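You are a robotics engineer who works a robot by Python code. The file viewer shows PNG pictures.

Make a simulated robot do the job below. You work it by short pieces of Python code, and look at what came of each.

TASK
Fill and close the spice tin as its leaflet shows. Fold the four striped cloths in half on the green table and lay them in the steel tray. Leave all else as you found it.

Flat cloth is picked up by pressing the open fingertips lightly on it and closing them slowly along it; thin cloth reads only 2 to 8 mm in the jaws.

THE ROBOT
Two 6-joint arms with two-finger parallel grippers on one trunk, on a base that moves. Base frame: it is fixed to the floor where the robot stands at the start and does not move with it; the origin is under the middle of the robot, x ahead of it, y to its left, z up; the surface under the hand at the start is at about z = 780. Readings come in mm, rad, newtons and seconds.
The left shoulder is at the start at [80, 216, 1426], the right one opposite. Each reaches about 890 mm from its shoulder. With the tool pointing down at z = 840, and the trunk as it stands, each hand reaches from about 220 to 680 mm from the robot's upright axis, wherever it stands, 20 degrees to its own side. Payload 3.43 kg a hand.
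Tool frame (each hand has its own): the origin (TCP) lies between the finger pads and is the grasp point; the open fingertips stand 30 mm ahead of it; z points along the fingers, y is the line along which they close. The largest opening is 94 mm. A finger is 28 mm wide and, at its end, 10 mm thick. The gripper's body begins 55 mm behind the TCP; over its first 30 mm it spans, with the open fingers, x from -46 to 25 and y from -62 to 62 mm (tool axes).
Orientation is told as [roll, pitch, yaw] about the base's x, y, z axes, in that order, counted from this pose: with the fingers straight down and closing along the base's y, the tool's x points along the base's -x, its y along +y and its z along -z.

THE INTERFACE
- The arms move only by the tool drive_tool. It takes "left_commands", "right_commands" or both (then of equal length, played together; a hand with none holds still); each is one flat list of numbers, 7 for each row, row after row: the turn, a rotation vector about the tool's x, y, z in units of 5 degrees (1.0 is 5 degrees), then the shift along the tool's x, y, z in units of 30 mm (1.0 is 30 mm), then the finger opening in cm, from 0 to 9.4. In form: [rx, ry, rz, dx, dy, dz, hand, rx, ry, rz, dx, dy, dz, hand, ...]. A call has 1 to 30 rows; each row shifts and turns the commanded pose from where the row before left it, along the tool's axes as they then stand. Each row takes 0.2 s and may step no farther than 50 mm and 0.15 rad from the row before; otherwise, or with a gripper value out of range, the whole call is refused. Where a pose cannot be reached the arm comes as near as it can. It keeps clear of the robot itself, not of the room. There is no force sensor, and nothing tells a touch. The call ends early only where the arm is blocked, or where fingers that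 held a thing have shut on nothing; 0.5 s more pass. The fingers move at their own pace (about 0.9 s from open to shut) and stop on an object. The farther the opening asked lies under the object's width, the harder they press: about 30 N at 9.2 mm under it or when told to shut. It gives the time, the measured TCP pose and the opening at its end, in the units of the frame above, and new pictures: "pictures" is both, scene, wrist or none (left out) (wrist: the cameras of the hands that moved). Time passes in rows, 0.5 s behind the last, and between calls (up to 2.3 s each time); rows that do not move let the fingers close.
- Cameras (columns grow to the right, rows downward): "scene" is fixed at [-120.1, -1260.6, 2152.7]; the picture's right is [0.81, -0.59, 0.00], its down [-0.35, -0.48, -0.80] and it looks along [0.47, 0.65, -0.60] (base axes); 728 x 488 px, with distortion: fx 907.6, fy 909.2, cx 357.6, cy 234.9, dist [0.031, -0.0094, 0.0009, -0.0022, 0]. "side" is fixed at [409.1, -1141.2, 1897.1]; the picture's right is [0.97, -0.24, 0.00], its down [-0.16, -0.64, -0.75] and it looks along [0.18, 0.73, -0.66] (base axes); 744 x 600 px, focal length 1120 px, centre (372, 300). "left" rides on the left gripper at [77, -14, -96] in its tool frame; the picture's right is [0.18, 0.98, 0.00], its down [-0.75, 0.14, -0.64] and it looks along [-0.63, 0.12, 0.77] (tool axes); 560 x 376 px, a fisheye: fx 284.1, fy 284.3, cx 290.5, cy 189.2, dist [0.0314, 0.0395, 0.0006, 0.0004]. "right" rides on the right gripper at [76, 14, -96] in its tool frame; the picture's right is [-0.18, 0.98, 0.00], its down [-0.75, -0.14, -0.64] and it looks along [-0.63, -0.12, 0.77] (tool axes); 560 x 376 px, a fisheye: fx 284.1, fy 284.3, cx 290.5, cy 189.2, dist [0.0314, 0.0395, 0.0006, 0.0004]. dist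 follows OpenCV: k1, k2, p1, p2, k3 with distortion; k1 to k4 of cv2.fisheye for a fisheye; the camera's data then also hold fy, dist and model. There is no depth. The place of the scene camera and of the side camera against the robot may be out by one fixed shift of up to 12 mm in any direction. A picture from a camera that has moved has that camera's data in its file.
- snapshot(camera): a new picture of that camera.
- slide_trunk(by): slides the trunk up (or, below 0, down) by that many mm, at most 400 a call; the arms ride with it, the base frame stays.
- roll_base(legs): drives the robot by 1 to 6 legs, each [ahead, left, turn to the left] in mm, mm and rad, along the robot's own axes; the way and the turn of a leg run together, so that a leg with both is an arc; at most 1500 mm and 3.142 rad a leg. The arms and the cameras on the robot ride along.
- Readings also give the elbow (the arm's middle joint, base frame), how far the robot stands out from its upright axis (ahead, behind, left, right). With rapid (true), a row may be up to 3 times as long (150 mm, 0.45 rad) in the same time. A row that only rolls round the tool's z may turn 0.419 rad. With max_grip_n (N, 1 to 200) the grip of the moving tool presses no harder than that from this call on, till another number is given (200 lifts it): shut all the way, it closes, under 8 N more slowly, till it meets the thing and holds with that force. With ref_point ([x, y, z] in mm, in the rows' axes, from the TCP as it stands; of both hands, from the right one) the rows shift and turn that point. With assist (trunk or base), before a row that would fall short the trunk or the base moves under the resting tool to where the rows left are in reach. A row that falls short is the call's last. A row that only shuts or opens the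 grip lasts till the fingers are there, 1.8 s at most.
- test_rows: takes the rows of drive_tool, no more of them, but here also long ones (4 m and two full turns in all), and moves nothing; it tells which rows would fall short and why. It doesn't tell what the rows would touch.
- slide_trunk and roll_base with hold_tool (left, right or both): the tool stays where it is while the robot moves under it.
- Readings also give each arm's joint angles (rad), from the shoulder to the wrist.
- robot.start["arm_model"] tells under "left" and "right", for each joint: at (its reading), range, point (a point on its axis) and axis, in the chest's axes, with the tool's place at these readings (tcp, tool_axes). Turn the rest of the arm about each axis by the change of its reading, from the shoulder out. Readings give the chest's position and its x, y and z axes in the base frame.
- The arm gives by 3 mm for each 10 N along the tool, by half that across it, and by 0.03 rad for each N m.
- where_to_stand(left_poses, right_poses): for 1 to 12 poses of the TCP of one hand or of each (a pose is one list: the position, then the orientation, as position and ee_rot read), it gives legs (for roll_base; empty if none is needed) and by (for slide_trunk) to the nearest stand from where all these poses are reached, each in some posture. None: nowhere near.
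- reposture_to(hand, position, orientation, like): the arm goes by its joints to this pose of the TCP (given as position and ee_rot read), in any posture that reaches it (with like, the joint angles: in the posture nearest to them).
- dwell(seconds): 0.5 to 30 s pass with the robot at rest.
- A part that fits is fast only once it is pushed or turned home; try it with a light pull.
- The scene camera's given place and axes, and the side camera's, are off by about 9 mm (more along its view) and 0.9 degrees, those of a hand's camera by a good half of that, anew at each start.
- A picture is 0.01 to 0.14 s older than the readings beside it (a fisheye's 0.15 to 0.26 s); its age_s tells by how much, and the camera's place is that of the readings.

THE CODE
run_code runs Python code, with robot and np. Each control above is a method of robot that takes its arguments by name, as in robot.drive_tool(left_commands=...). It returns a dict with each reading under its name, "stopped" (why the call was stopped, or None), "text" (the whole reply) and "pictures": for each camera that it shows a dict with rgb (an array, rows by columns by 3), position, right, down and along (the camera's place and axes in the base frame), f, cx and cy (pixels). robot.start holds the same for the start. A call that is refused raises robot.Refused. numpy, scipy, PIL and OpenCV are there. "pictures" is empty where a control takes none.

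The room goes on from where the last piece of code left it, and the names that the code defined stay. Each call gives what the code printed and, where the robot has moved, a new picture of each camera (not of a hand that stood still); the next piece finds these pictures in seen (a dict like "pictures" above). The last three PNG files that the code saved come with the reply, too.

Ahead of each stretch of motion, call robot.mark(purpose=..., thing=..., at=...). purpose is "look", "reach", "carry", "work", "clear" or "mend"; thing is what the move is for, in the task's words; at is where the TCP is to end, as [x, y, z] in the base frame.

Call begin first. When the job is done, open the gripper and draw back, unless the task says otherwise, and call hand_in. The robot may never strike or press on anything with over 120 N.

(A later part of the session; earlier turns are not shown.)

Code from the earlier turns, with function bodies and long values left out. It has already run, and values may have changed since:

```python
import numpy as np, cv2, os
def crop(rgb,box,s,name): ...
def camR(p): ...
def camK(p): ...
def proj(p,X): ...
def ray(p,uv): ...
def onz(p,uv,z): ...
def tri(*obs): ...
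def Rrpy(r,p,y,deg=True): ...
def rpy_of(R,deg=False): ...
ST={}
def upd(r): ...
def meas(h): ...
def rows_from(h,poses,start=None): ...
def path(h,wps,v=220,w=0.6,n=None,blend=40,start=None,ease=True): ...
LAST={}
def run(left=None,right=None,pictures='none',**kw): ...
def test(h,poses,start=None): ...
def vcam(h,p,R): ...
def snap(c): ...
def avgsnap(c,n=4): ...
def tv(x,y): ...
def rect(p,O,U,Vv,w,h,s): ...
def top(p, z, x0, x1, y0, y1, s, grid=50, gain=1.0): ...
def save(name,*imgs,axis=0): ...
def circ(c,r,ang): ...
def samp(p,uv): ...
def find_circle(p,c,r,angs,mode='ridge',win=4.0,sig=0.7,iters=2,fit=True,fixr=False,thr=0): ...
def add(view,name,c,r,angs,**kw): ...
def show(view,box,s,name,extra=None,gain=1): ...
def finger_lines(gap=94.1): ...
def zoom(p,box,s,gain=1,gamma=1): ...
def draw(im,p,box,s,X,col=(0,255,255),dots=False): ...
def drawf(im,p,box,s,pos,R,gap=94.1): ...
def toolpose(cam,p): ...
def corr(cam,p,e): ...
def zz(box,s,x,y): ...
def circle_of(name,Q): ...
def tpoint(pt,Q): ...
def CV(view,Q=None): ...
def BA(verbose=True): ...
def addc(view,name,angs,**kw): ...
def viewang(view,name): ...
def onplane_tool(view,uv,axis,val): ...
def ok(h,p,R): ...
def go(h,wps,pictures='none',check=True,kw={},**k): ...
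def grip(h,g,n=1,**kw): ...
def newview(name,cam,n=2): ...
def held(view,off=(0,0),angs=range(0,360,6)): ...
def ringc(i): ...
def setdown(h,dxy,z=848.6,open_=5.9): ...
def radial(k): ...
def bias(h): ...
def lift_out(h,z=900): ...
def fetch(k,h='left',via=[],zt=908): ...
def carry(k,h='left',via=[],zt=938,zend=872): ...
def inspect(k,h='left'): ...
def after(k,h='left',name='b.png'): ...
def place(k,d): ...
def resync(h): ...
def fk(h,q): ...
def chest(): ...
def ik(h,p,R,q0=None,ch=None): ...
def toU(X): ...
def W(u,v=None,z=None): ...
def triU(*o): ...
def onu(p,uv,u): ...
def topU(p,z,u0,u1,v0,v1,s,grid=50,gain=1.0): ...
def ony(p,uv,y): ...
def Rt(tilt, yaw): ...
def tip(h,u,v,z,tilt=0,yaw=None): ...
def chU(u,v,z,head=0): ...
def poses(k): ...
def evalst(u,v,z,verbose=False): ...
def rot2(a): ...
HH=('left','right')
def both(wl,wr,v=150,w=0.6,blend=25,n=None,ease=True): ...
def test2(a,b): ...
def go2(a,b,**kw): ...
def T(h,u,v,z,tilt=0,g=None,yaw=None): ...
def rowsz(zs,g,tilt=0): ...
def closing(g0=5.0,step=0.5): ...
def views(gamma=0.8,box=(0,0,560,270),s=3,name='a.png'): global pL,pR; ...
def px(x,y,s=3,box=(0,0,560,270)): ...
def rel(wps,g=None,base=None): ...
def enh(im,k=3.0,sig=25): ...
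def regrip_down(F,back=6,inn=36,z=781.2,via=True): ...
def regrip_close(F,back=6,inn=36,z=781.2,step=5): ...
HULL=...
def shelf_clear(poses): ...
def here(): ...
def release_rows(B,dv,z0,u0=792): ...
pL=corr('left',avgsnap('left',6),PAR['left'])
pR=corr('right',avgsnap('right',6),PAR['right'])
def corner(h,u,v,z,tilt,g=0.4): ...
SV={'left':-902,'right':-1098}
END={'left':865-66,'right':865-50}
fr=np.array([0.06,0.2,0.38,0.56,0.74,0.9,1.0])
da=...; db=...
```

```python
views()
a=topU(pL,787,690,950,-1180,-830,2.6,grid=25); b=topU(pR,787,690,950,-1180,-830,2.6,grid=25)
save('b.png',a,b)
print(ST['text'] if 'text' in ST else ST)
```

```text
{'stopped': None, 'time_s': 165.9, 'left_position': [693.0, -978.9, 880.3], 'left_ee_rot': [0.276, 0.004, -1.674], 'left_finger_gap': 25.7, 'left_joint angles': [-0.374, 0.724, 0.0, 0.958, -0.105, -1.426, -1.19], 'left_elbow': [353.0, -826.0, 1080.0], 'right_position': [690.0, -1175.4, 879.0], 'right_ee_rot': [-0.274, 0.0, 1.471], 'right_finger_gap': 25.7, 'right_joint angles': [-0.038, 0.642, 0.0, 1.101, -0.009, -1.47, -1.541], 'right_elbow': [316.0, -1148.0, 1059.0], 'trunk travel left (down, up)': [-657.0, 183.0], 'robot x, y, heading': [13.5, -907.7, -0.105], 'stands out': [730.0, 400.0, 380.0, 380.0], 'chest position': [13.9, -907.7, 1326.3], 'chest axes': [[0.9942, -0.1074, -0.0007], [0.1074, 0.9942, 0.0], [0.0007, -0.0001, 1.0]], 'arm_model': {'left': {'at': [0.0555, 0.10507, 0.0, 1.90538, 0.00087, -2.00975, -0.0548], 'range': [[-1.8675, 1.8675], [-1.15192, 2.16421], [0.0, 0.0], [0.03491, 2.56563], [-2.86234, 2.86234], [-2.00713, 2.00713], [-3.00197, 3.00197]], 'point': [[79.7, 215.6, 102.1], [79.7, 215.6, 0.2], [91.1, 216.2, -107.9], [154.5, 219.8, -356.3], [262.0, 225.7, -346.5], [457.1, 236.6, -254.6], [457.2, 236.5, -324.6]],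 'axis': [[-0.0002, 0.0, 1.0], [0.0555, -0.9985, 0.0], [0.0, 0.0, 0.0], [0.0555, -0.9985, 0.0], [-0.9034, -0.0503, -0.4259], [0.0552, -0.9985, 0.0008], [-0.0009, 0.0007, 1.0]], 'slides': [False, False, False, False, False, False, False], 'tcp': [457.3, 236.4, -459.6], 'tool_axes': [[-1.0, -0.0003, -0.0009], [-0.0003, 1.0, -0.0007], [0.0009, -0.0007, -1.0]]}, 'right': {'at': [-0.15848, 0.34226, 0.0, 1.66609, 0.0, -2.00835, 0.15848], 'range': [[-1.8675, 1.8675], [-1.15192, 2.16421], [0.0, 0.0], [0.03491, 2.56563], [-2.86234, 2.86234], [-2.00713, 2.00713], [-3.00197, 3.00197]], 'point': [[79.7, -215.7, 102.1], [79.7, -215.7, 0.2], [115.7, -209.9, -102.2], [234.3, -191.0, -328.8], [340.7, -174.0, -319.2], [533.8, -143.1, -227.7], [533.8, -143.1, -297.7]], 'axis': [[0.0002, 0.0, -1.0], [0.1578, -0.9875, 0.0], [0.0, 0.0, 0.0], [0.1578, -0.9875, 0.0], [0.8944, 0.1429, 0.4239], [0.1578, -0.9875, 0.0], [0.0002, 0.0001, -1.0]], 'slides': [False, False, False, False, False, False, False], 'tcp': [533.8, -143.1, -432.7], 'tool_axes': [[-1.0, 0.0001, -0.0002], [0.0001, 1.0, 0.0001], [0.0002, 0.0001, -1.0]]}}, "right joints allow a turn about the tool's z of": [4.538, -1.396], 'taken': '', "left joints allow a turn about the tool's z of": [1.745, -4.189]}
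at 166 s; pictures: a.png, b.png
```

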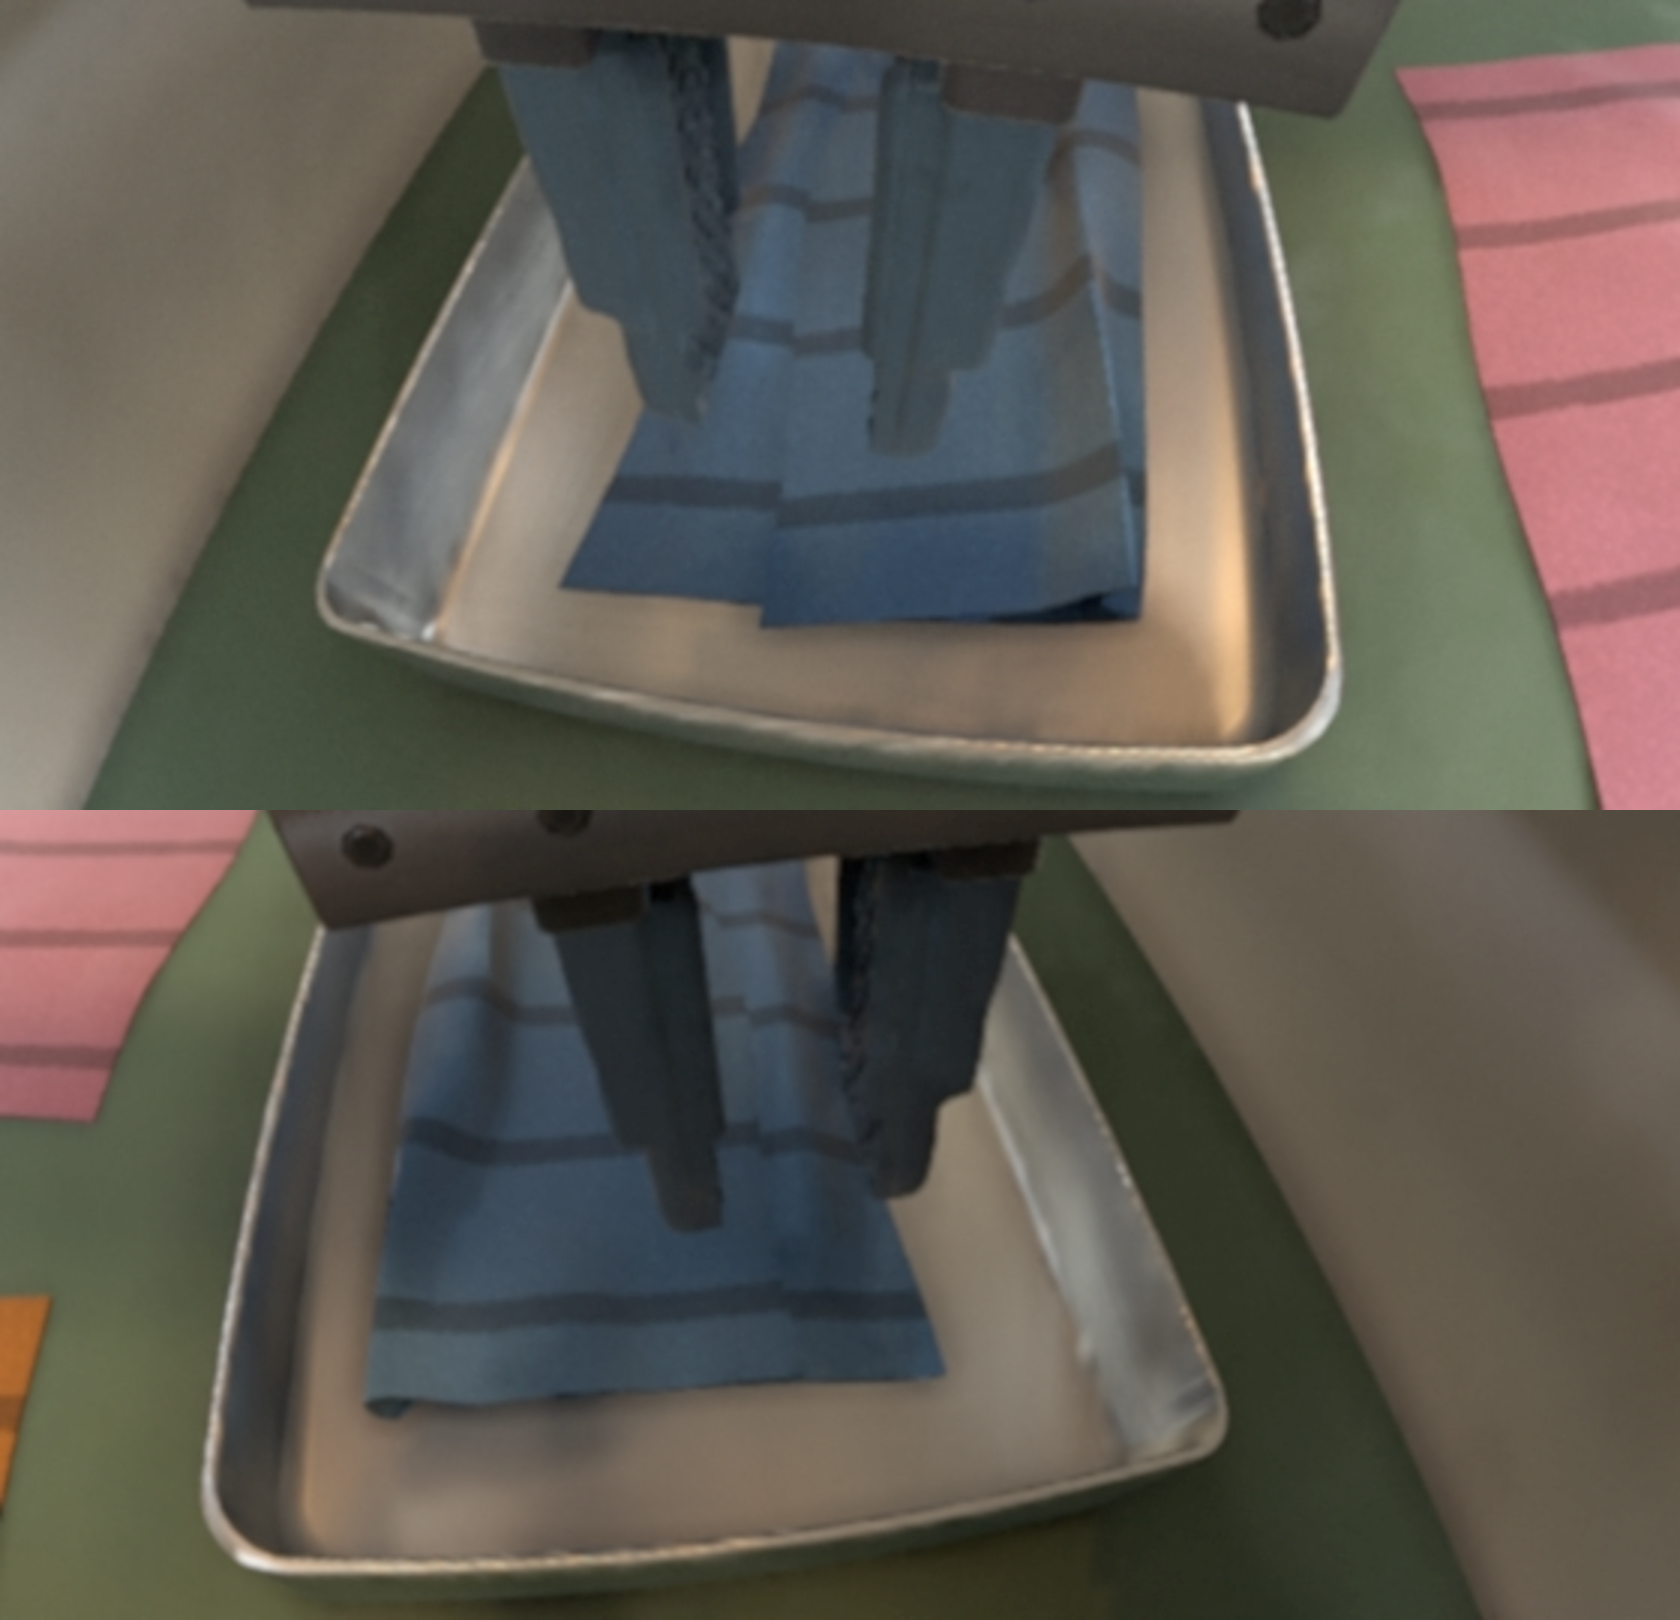

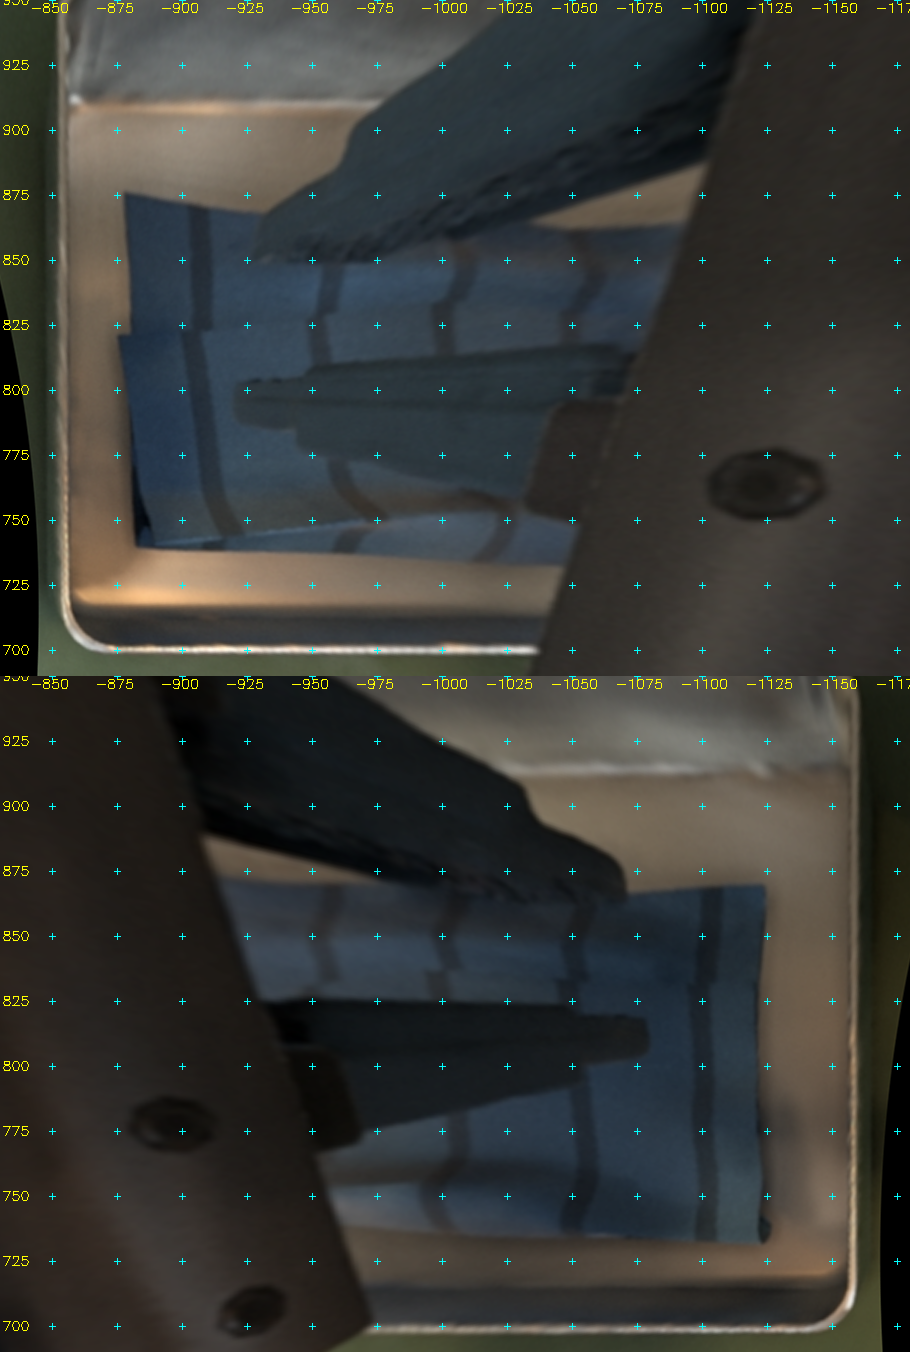

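```python
print(HULL)
for nm,p,pts in (('L',pL,[(562,586),(762,627),(765,604),(1140,618),(620,482)]),('R',pR,[(945,1372),(803,1378),(370,1400),(918,1290)])):
    for q in pts: print(nm,q,toU(onz(p,px(*q),786)[0]).round(1))
def tst(a,b): return robot.test_rows(left_commands=rows_from('left',a),right_commands=rows_from('right',b))['text']
for tl in (15,20,25,30):
    for vl,vr in ((-902,-1100),(-920,-1082)):
        a=[T('left',830,vl,850,tl,3.6,0),T('left',866,vl,790,tl,3.6,0)]; b=[T('right',830,vr,850,tl,3.6,0),T('right',866,vr,790,tl,3.6,0)]
        print(tl,vl,shelf_clear(a+b),tst(a,b)[:260])
```

```text
[((-46, -64, -50), 0), ((-46, -64, -85), 0), ((-46, 64, -50), 0), ((-46, 64, -85), 0), ((30, -64, -50), 0), ((30, -64, -85), 0), ((30, 64, -50), 0), ((30, 64, -85), 0), ((-50, -55, -125), 0), ((-50, 55, -125), 0), ((30, -55, -125), 0), ((30, 55, -125), 0), ((0, 0, -150), 50), ((0, 0, -205), 62), ((95, 0, -110), 35)]
L (562, 586) [ 876.  -878.4  786. ]
L (762, 627) [ 821.1 -875.6  786. ]
L (765, 604) [ 821.5 -881.1  786. ]
L (1140, 618) [ 739.7 -882.8  786. ]
L (620, 482) [ 868.6 -908.7  786. ]
R (945, 1372) [  870.1 -1122.9   786. ]
R (803, 1378) [  832.5 -1120.4   786. ]
R (370, 1400) [  732.8 -1121.8   786. ]
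R (918, 1290) [  869.  -1099.1   786. ]
15 -902 (-12, 268) left hand would fall short: row 2 (row 2: the arm is stretched; short by 50.0 mm and 0.0 rad; the last pose is in reach with the trunk moved by -150.0 mm; with assist the robot looks for a place from which the rows are in reach)
right hand would fall short: ro
15 -920 (-12, 286) left hand would fall short: row 2 (row 2: the arm is stretched; short by 58.0 mm and 0.0 rad; the last pose is in reach with the trunk moved by -150.0 mm; with assist the robot looks for a place from which the rows are in reach)
right hand would fall short: ro
20 -902 (9, 268) left hand would fall short: row 2 (row 2: the arm is stretched; short by 33.0 mm and 0.0 rad; the last pose is in reach with the trunk moved by -100.0 mm; with assist the robot looks for a place from which the rows are in reach)
20 -920 (9, 286) left hand would fall short: row 2 (row 2: the arm is stretched; short by 40.0 mm and 0.0 rad; the last pose is in reach with the trunk moved by -100.0 mm; with assist the robot looks for a place from which the rows are in reach)
25 -902 (29, 268) left hand would fall short: row 2 (row 2: the arm is stretched; short by 17.0 mm and 0.0 rad; the last pose is in reach with the trunk moved by -50.0 mm; with assist the robot looks for a place from which the rows are in reach)
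25 -920 (29, 286) left hand would fall short: row 2 (row 2: the arm is stretched; short by 24.0 mm and 0.0 rad; the last pose is in reach with the trunk moved by -50.0 mm; with assist the robot looks for a place from which the rows are in reach)
30 -902 (49, 268) left hand would fall short: row 2 (row 2: the arm is stretched; short by 5.0 mm and 0.0 rad; the last pose is in reach with the trunk moved by -150.0 mm; with assist the robot looks for a place from which the rows are in reach)
30 -920 (49, 286) left hand would fall short: row 2 (row 2: the arm is stretched; short by 11.0 mm and 0.0 rad; the last pose is in reach with the trunk moved by -150.0 mm; with assist the robot looks for a place from which the rows are in reach)
at 166 s; pictures: scene, side
```

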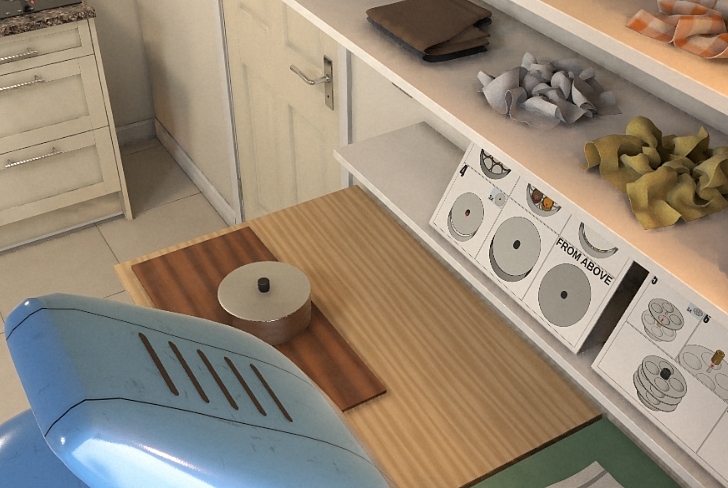

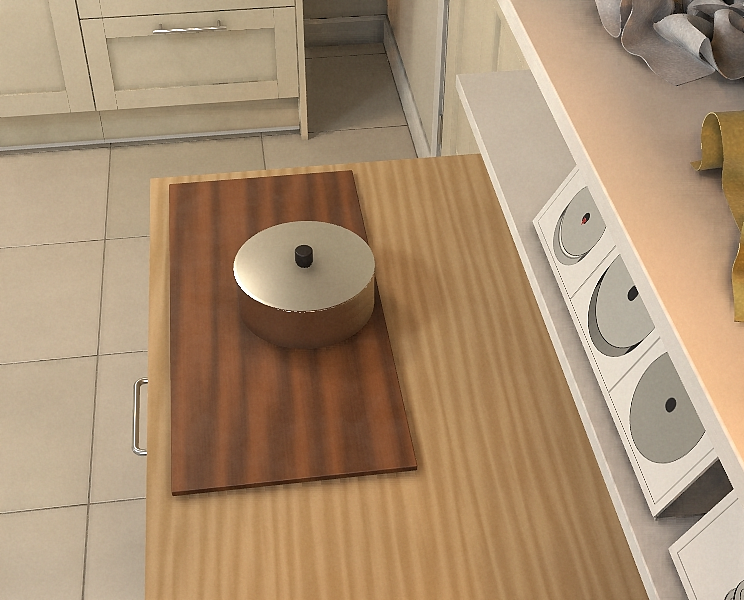

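```python
for tl,ul in ((30,853),(31,856),(32,858)):
    a=[T('left',830,-904,850,tl,3.6,0),T('left',ul,-904.5,792,tl,3.6,0),T('left',ul,-922,791,tl,0.4,0)]; b=[T('right',830,-1097,850,27,3.6,0),T('right',866,-1097,791,27,3.6,0),T('right',866,-1080,790,27,0.4,0)]
    print(tl,shelf_clear(a+b),tst(a,b)[:300])
# lift path
def pair(u,v,z,tl,g=0.0,sp=158,du=8,yaw=0): return T('left',u-du/2,v+sp/2,z,tl,g,yaw),T('right',u+du/2,v-sp/2,z,tl,g,yaw)
for seq in ([(830,-1001,850,33),(790,-1001,930,36),(735,-1001,1010,38),(690,-1001,1070,38)],):
    P=[pair(*s) for s in seq]; a=[p[0] for p in P]; b=[p[1] for p in P]
    print([shelf_clear(p)[0] for p in P],tst(a,b)[:400])
# lay-out poses emulated for base shifted back by db
for db in (0,60,120):
  for tl in (10,20,30):
    seq=[(600+db,-905,1050,tl),(420+db,-905,1020,tl),(430+db,-905,985,tl),(540+db,-905,890,tl+5),(660+db,-905,792,30)]
    P=[pair(*s) for s in seq]; a=[p[0] for p in P]; b=[p[1] for p in P]
    print(db,tl,tst(a,b)[:200])
```

```text
30 (37, 271) every row is in reach
31 (37, 271) every row is in reach
32 (37, 271) every row is in reach
[58, 67, 92, 137] every row is in reach
0 10 left hand would fall short: row 1, 2, 3, 4 (row 1: joint 5 at its end (1 is at the shoulder); short by 134.0 mm and 0.716 rad; another posture of the arm reaches the last pose; with assist the robot l
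0 20 left hand would fall short: row 1, 2, 3, 4 (row 1: joint 5 at its end (1 is at the shoulder); short by 107.0 mm and 0.576 rad; another posture of the arm reaches the last pose; with assist the robot l
0 30 left hand would fall short: row 1, 2, 3 (row 1: joint 5 at its end (1 is at the shoulder); short by 56.0 mm and 0.279 rad; another posture of the arm reaches the last pose; with assist the robot looks
60 10 left hand would fall short: row 1, 2, 3, 4 (row 1: joint 5 at its end (1 is at the shoulder); short by 100.0 mm and 0.611 rad; another posture of the arm reaches the last pose; with assist the robot l
60 20 left hand would fall short: row 1, 2, 3, 4 (row 1: joint 5 at its end (1 is at the shoulder); short by 71.0 mm and 0.419 rad; another posture of the arm reaches the last pose; with assist the robot lo
60 30 left hand would fall short: row 1, 2, 3 (row 1: joint 5 at its end (1 is at the shoulder); short by 22.0 mm and 0.122 rad; another posture of the arm reaches the last pose; with assist the robot looks
120 10 left hand would fall short: row 1, 2, 3, 4 (row 1: joint 5 at its end (1 is at the shoulder); short by 67.0 mm and 0.454 rad; another posture of the arm reaches the last pose; with assist the robot lo
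120 20 left hand would fall short: row 1, 2, 3, 4 (row 1: joint 5 at its end (1 is at the shoulder); short by 35.0 mm and 0.227 rad; another posture of the arm reaches the last pose; with assist the robot lo
120 30 left hand would fall short: row 2 (row 2: joint 5 at its end (1 is at the shoulder); short by 138.0 mm and 0.0 rad; another posture of the arm reaches the last pose; with assist the robot looks for a
at 166 s; pictures: scene, side
```

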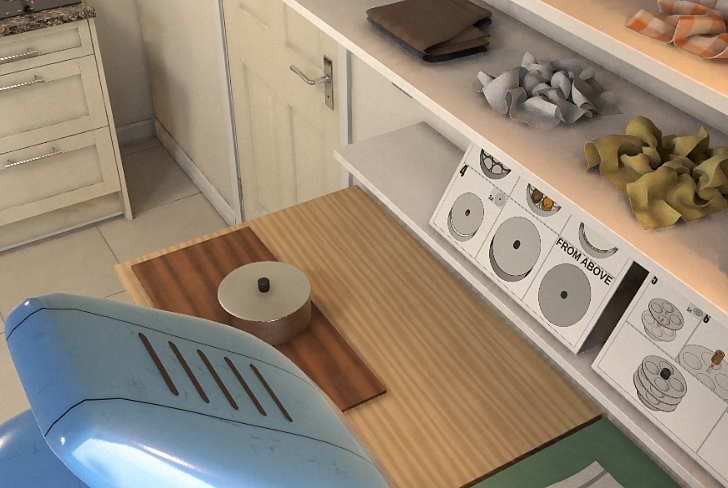

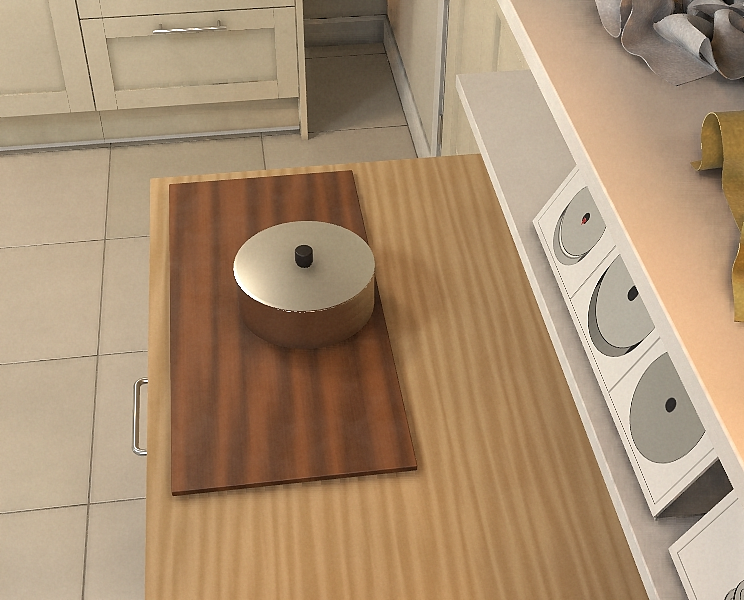

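```python
for db,dv in ((130,0),(160,0),(190,0),(160,100),(190,100)):
  for tl in (35,42):
    seq=[(690,-1001,1070,42),(470+db,-905+dv,1040,tl+3),(430+db,-905+dv,1015,tl),(440+db,-905+dv,985,tl),(540+db,-905+dv,890,tl),(660+db,-905+dv,792,30)]
    P=[pair(*s) for s in seq]; a=[p[0] for p in P]; b=[p[1] for p in P]
    t1=tst(a,b)[:130]
    seq=[(545+db,-905+dv,830,0),(545+db,-905+dv,780,0),(600+db,-905+dv,880,10),(683+db,-905+dv,928,22),(608+db,-905+dv,842,21),(553+db,-905+dv,790,22)]
    P=[pair(*s,sp=190,du=0,yaw=None) for s in seq]; a=[p[0] for p in P]; b=[p[1] for p in P]
    print(db,dv,tl,t1,'|',tst(a,b)[:130] if tl==35 else '')
```

```text
130 0 35 every row is in reach | every row is in reach
130 0 42 every row is in reach | 
160 0 35 every row is in reach | every row is in reach
160 0 42 every row is in reach | 
190 0 35 every row is in reach | every row is in reach
190 0 42 every row is in reach | 
160 100 35 every row is in reach | every row is in reach
160 100 42 every row is in reach | 
190 100 35 every row is in reach | every row is in reach
190 100 42 every row is in reach |
at 166 s; pictures: scene, side
```

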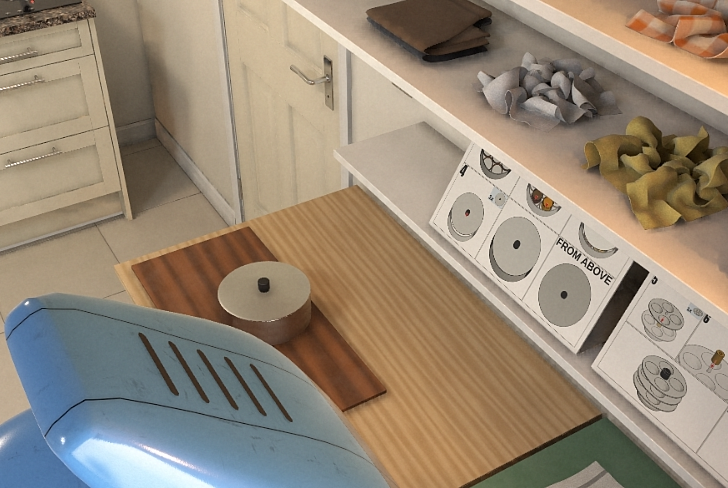

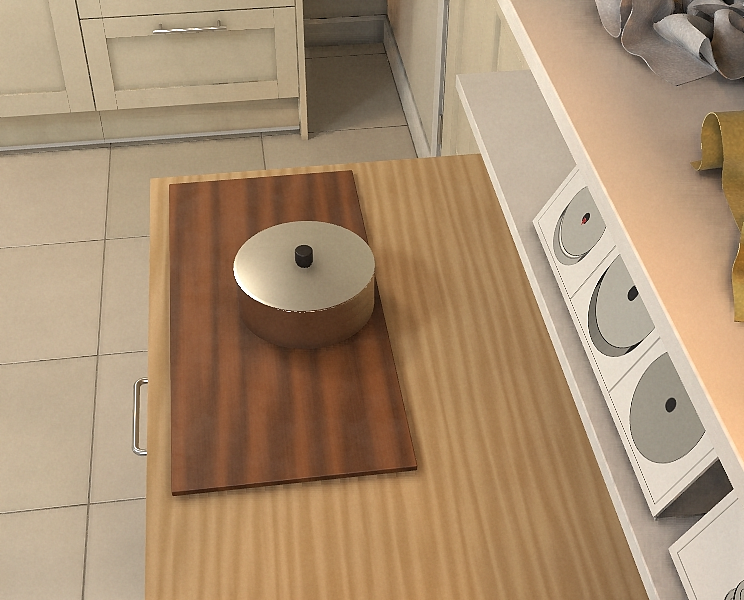

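```python
def rim_clear(poses):
    m=1e9
    for p,R,g in poses:
        for q,r in HULL:
            X=toU(p+R@np.array(q,float))
            for (a,b) in (((714,-847),(714,-1164)),((714,-847),(924,-847)),((714,-1164),(924,-1164)),((924,-847),(924,-1164))):
                a=np.array([*a,821.]);b=np.array([*b,821.]); t=np.clip((X-a)@(b-a)/((b-a)@(b-a)),0,1); m=min(m,np.linalg.norm(X-a-t*(b-a))-r)
    return round(m)
PL=dict(left=(856,-904.5,31),right=(866,-1097,29))
def S(h,z,g,dv=0,du=0,dt=0): 
    u,v,t=PL[h]; return T(h,u+du,v+(-dv if h=='left' else dv),z,t+dt,g,0)
a,b=both([T('left',848,-904,822,29,3.7,-8),S('left',806,3.7),S('left',797,3.7)],[T('right',858,-1097,822,27,3.7,8),S('right',806,3.7),S('right',797,3.7)],v=120,w=0.68,blend=10)
print(len(a),shelf_clear(a+b),rim_clear(a+b),rim_clear([S('left',792,3.7),S('right',792,3.7)]))
robot.mark(purpose='mend',thing='blue striped cloth (badly folded in the tray)',at=list(S('left',792,3.7)[0]))
go2(a,b); views()
```

```text
14 (8, 204) 13 9
left t 169.9 at [ 743.4 -987.5  822.6] rpy [ -0.2 -30.7  -5.8] gap 38.0 err [-0.1 -1.6 -0.1] rot err 0.35
right t 169.9 at [  734.8 -1179.    821.9] rpy [ -0.1 -28.7  -5.9] gap 36.6 err [ 0.2 -0.5 -1.3] rot err 0.32
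tips [array([ 856. , -906.2,  796.8]), array([  866.1, -1097.6,   795.6])]
at 170 s; pictures: scene, right, left, side, a.png
```

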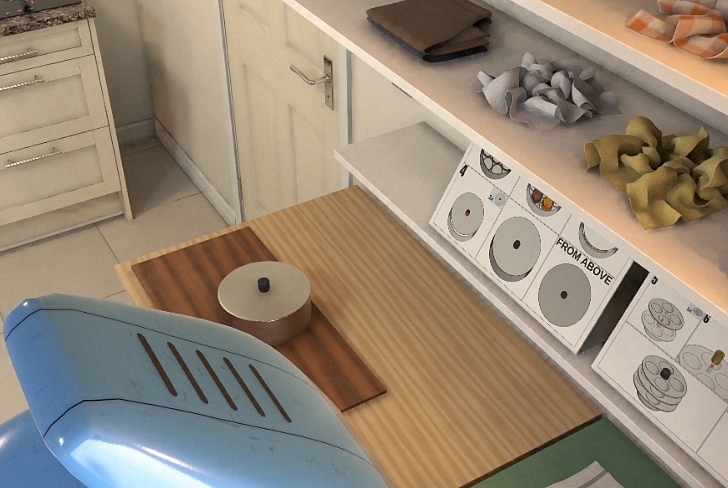

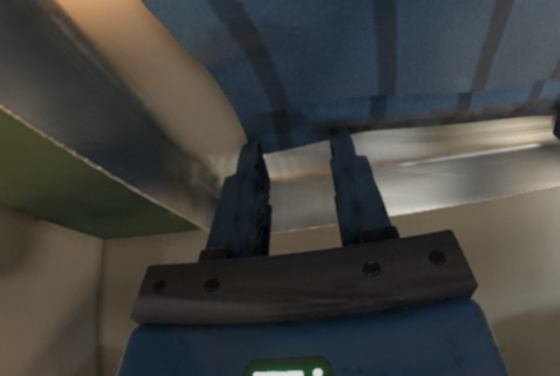

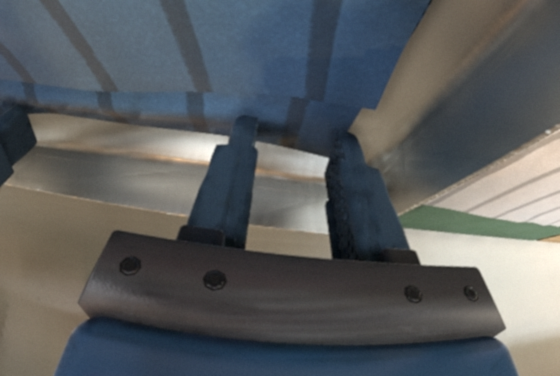

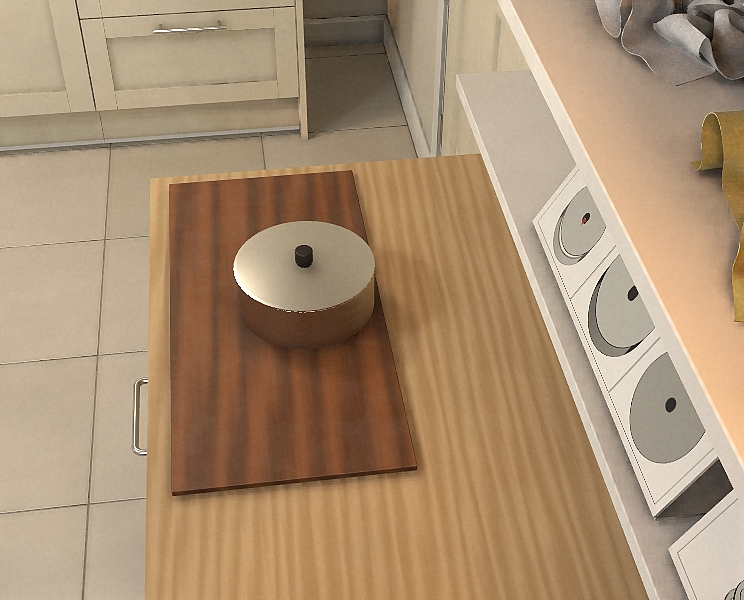

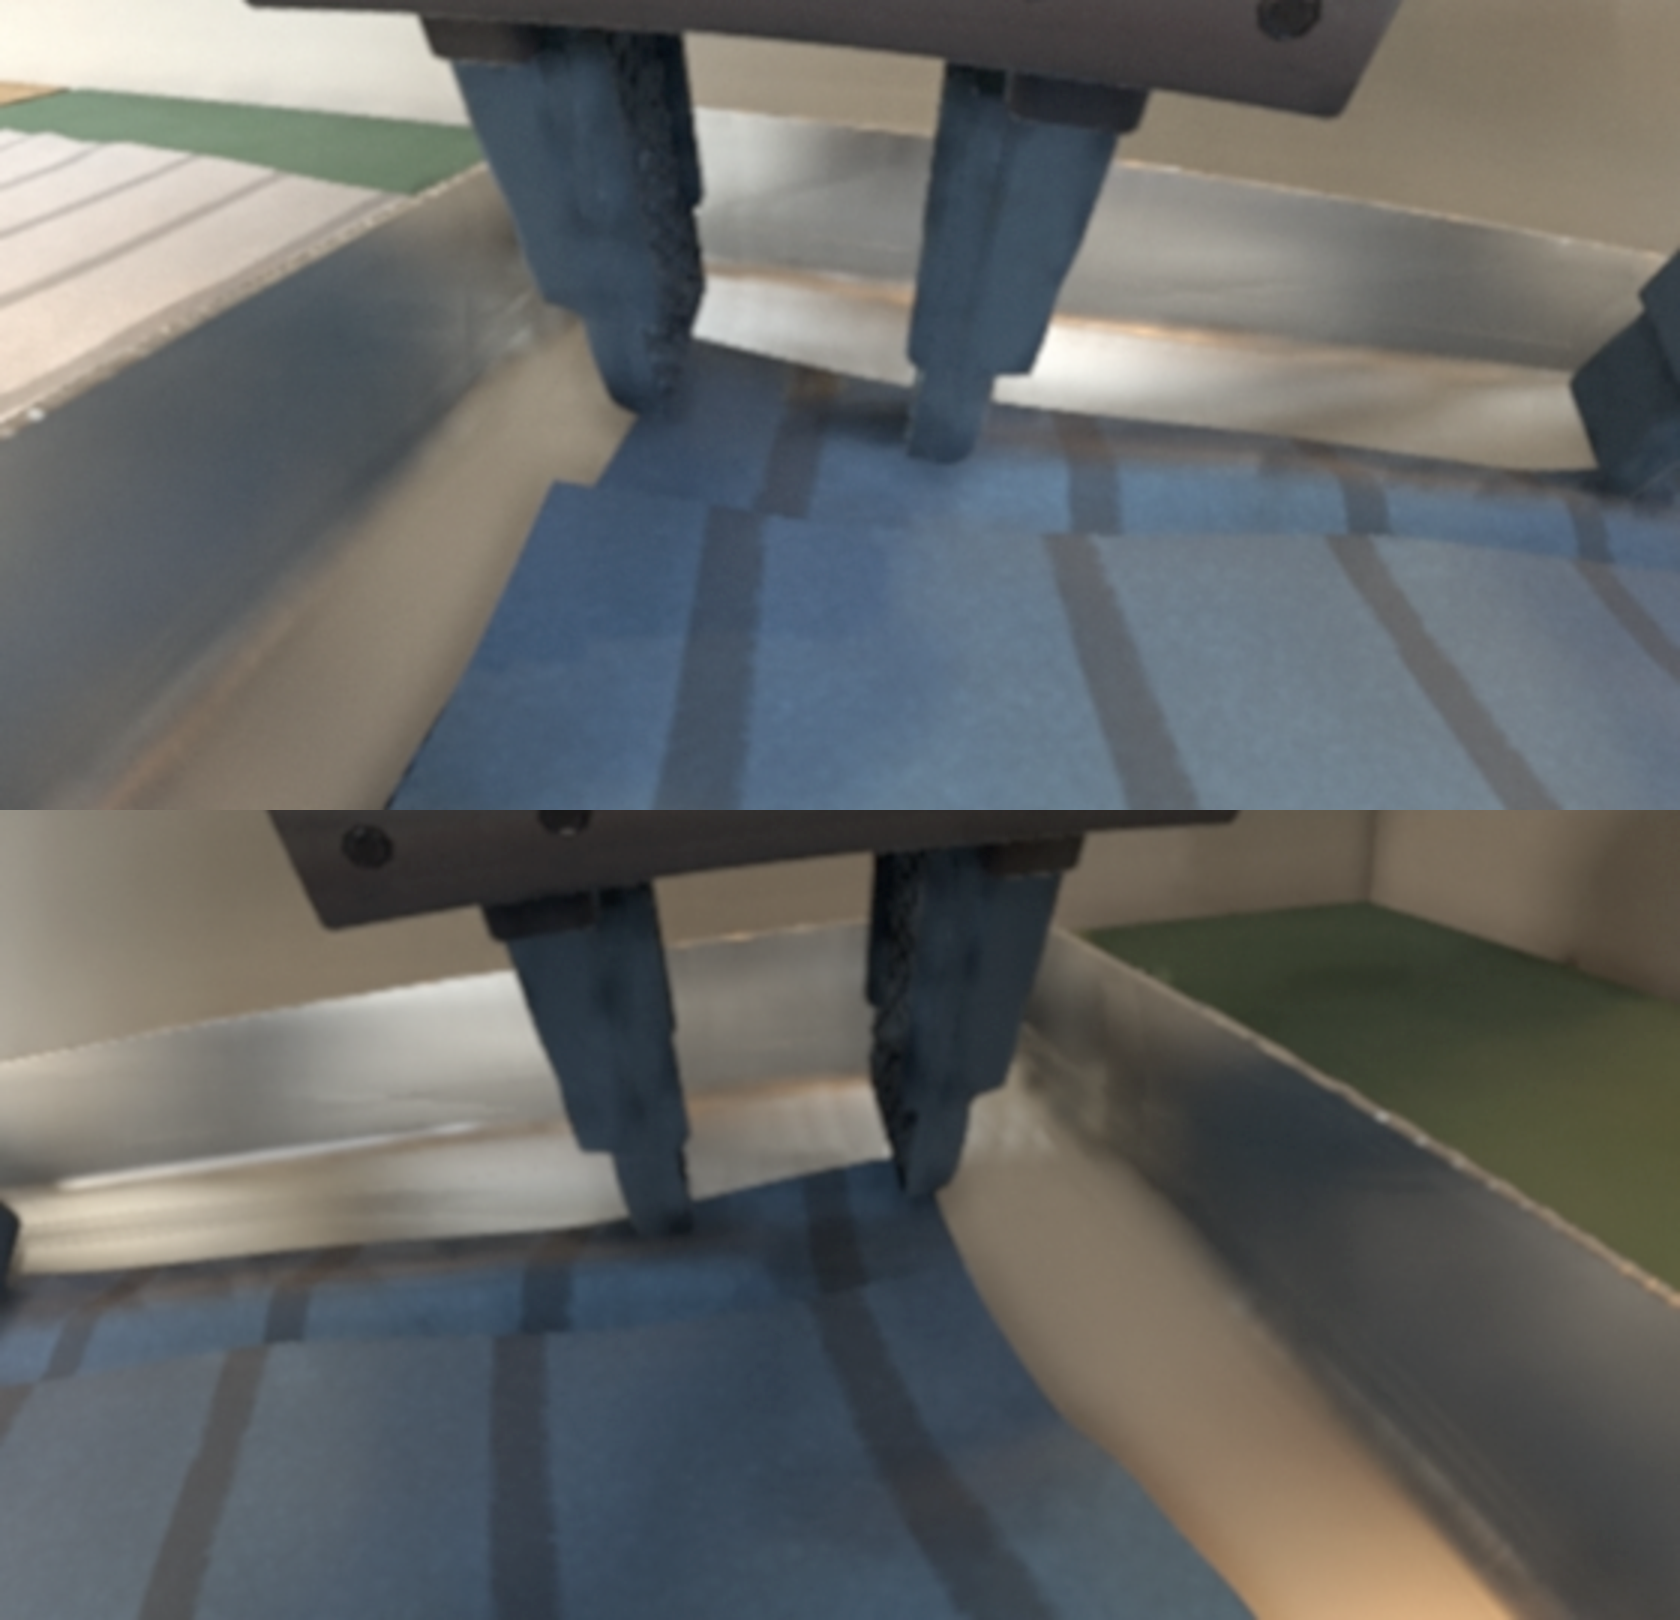

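```python
ims=[]
for h,p in (('left',pL),('right',pR)):
    P,R=meas(h); g=ST[h+'_finger_gap']/2; box=(200,90,400,190); s=7
    im=zoom(p,box,s,gamma=0.6)
    for sy in(-1,1):
        for x,c in ((14,(255,0,0)),(10,(255,255,0)),(6,(0,255,0)),(-6,(0,255,0)),(-10,(255,255,0)),(-14,(255,0,0))):
            for z in (30,15,0):
                q=proj(p,P+R@np.array([x,sy*g,z]))[0]; cv2.circle(im,(int((q[0]+.5-box[0])*s),int((q[1]+.5-box[1])*s)),2,c,-1)
    ims.append(im[::-1,::-1])
save('b.png',*ims)
```

```text
at 170 s; pictures: b.png
```

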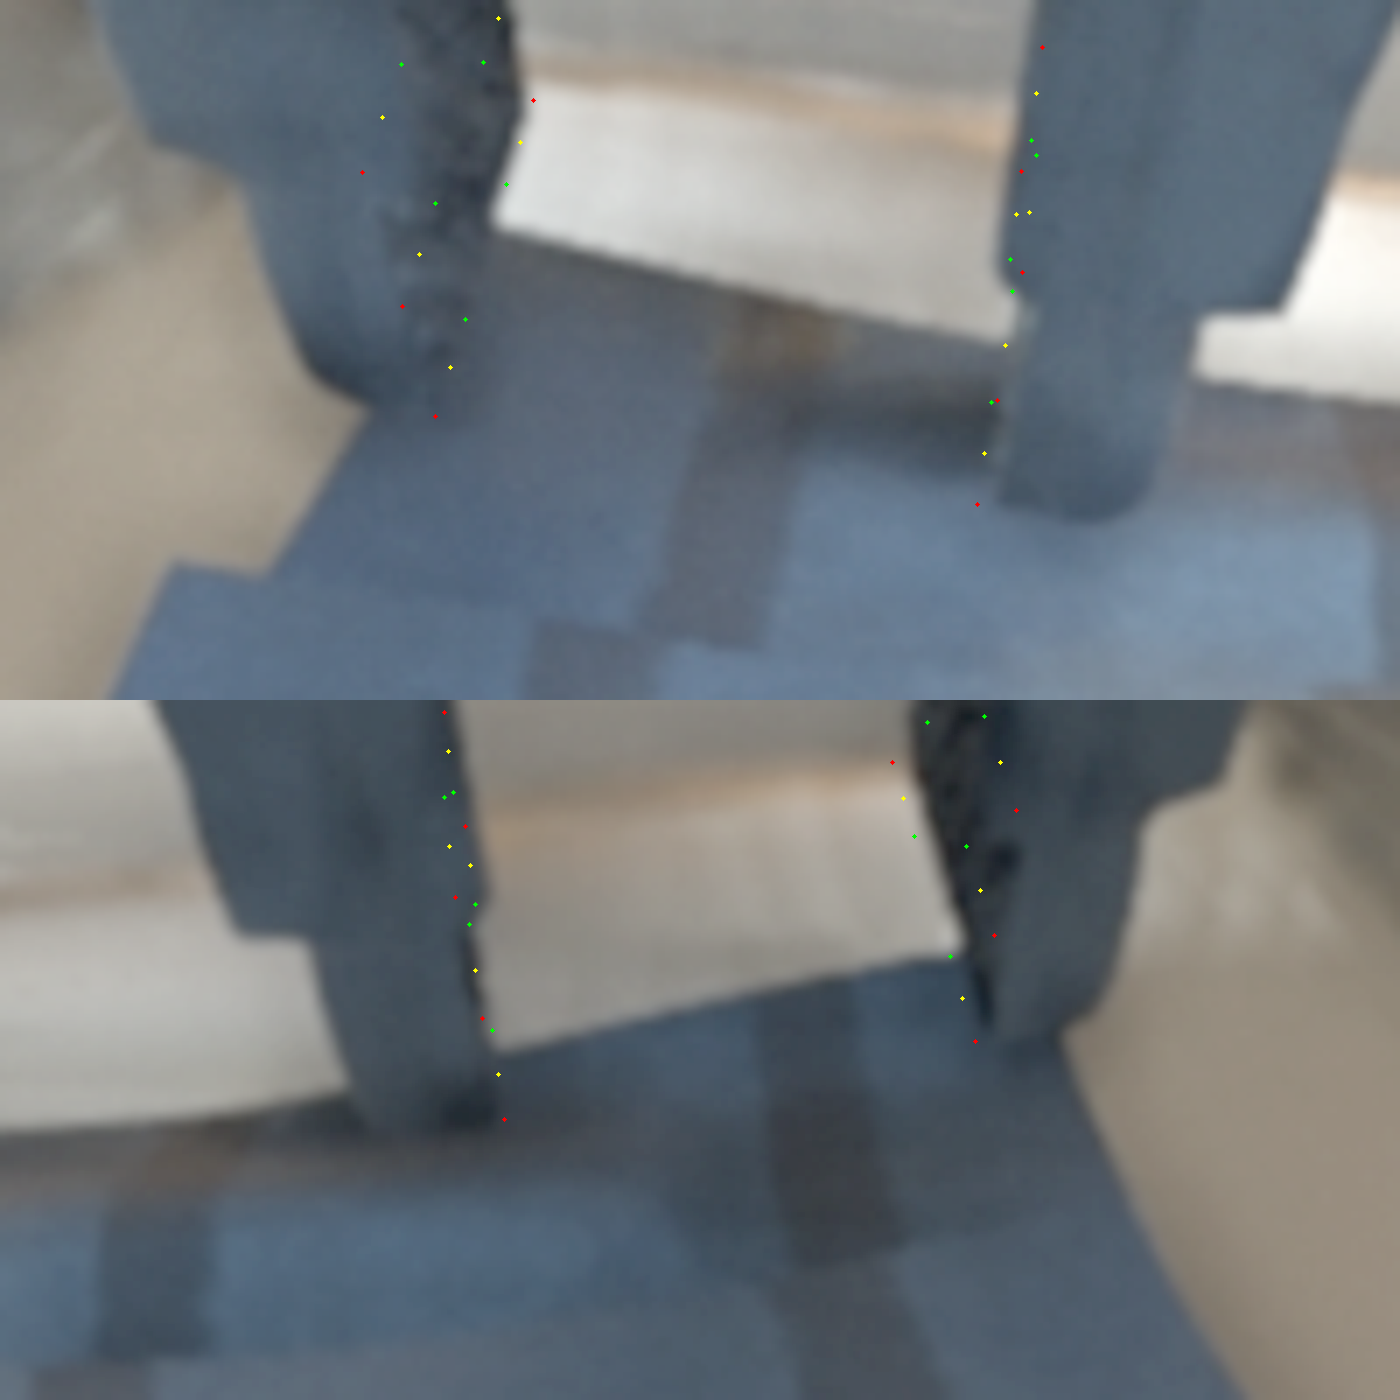

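```python
a=[S('left',793.5,3.7),S('left',791.2,3.7)]; b=[S('right',794,3.7,dv=1),S('right',791.8,3.7,dv=1)]
go2(a,b)
```

```text
left t 171.3 at [ 743.  -987.5  818.3] rpy [ -0.2 -31.2  -5.7] gap 27.4 err [-0.5 -1.6  1.4] rot err 0.31
right t 171.3 at [  734.9 -1178.1   818.4] rpy [  0.  -28.8  -5.9] gap 36.6 err [ 0.2 -0.6  0.4] rot err 0.18
tips [array([ 855.8, -906.3,  792.6]), array([  866.2, -1096.6,   792.1])]
at 171 s; pictures: scene, right, left, side
```

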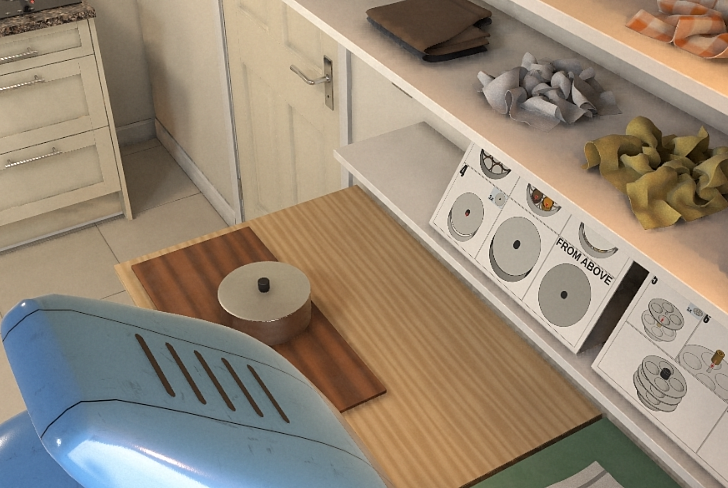

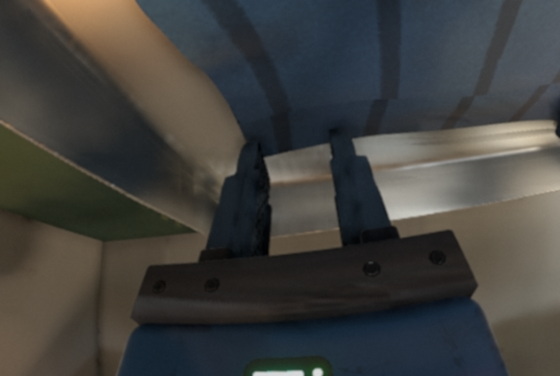

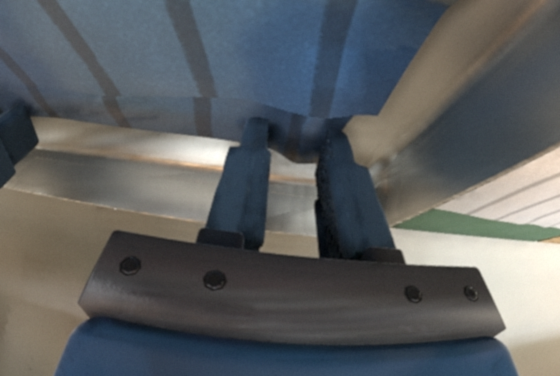

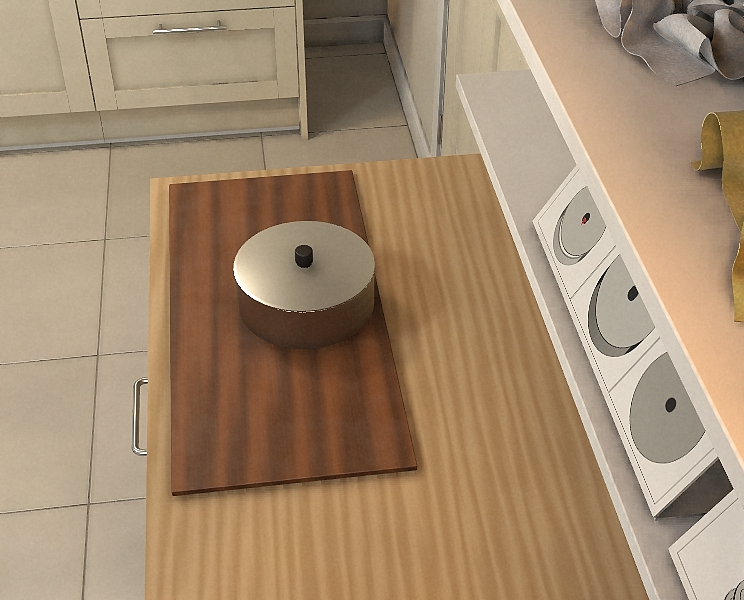

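```python
print(LAST['r']['text'][:900]); views(); print(ST['left_finger_gap'],ST['right_finger_gap'],ST['time_s'])
```

```text
time_s: 171.3
left_position: [743.0, -987.5, 818.3]
left_ee_rot: [-0.004, -0.545, -0.099]
left_finger_gap: 27.4
left_joint angles: [-0.377, 0.822, 0.0, 0.501, -0.262, -0.829, 0.511]
left_elbow: [373.0, -837.0, 1107.0]
right_position: [734.9, -1178.1, 818.4]
right_ee_rot: [0.0, -0.503, -0.103]
right_finger_gap: 36.6
right_joint angles: [-0.042, 0.681, 0.0, 0.784, -0.023, -0.963, 0.045]
right_elbow: [326.0, -1147.0, 1068.0]
left joints allow a turn about the tool's z of: [3.491, -2.443]
right joints allow a turn about the tool's z of: [2.967, -2.967]
trunk travel left (down, up): [-657.0, 183.0]
robot x, y, heading: [13.5, -907.7, -0.105]
stands out: [770.0, 400.0, 380.0, 380.0]
chest position: [12.5, -907.5, 1326.3]
chest axes: [[0.9942, -0.1074, 0.0004], [0.1074, 0.9942, -0.0001], [-0.0004, 0.0001, 1.0]]
27.4 36.6 171.3
at 172 s; pictures: a.png
```

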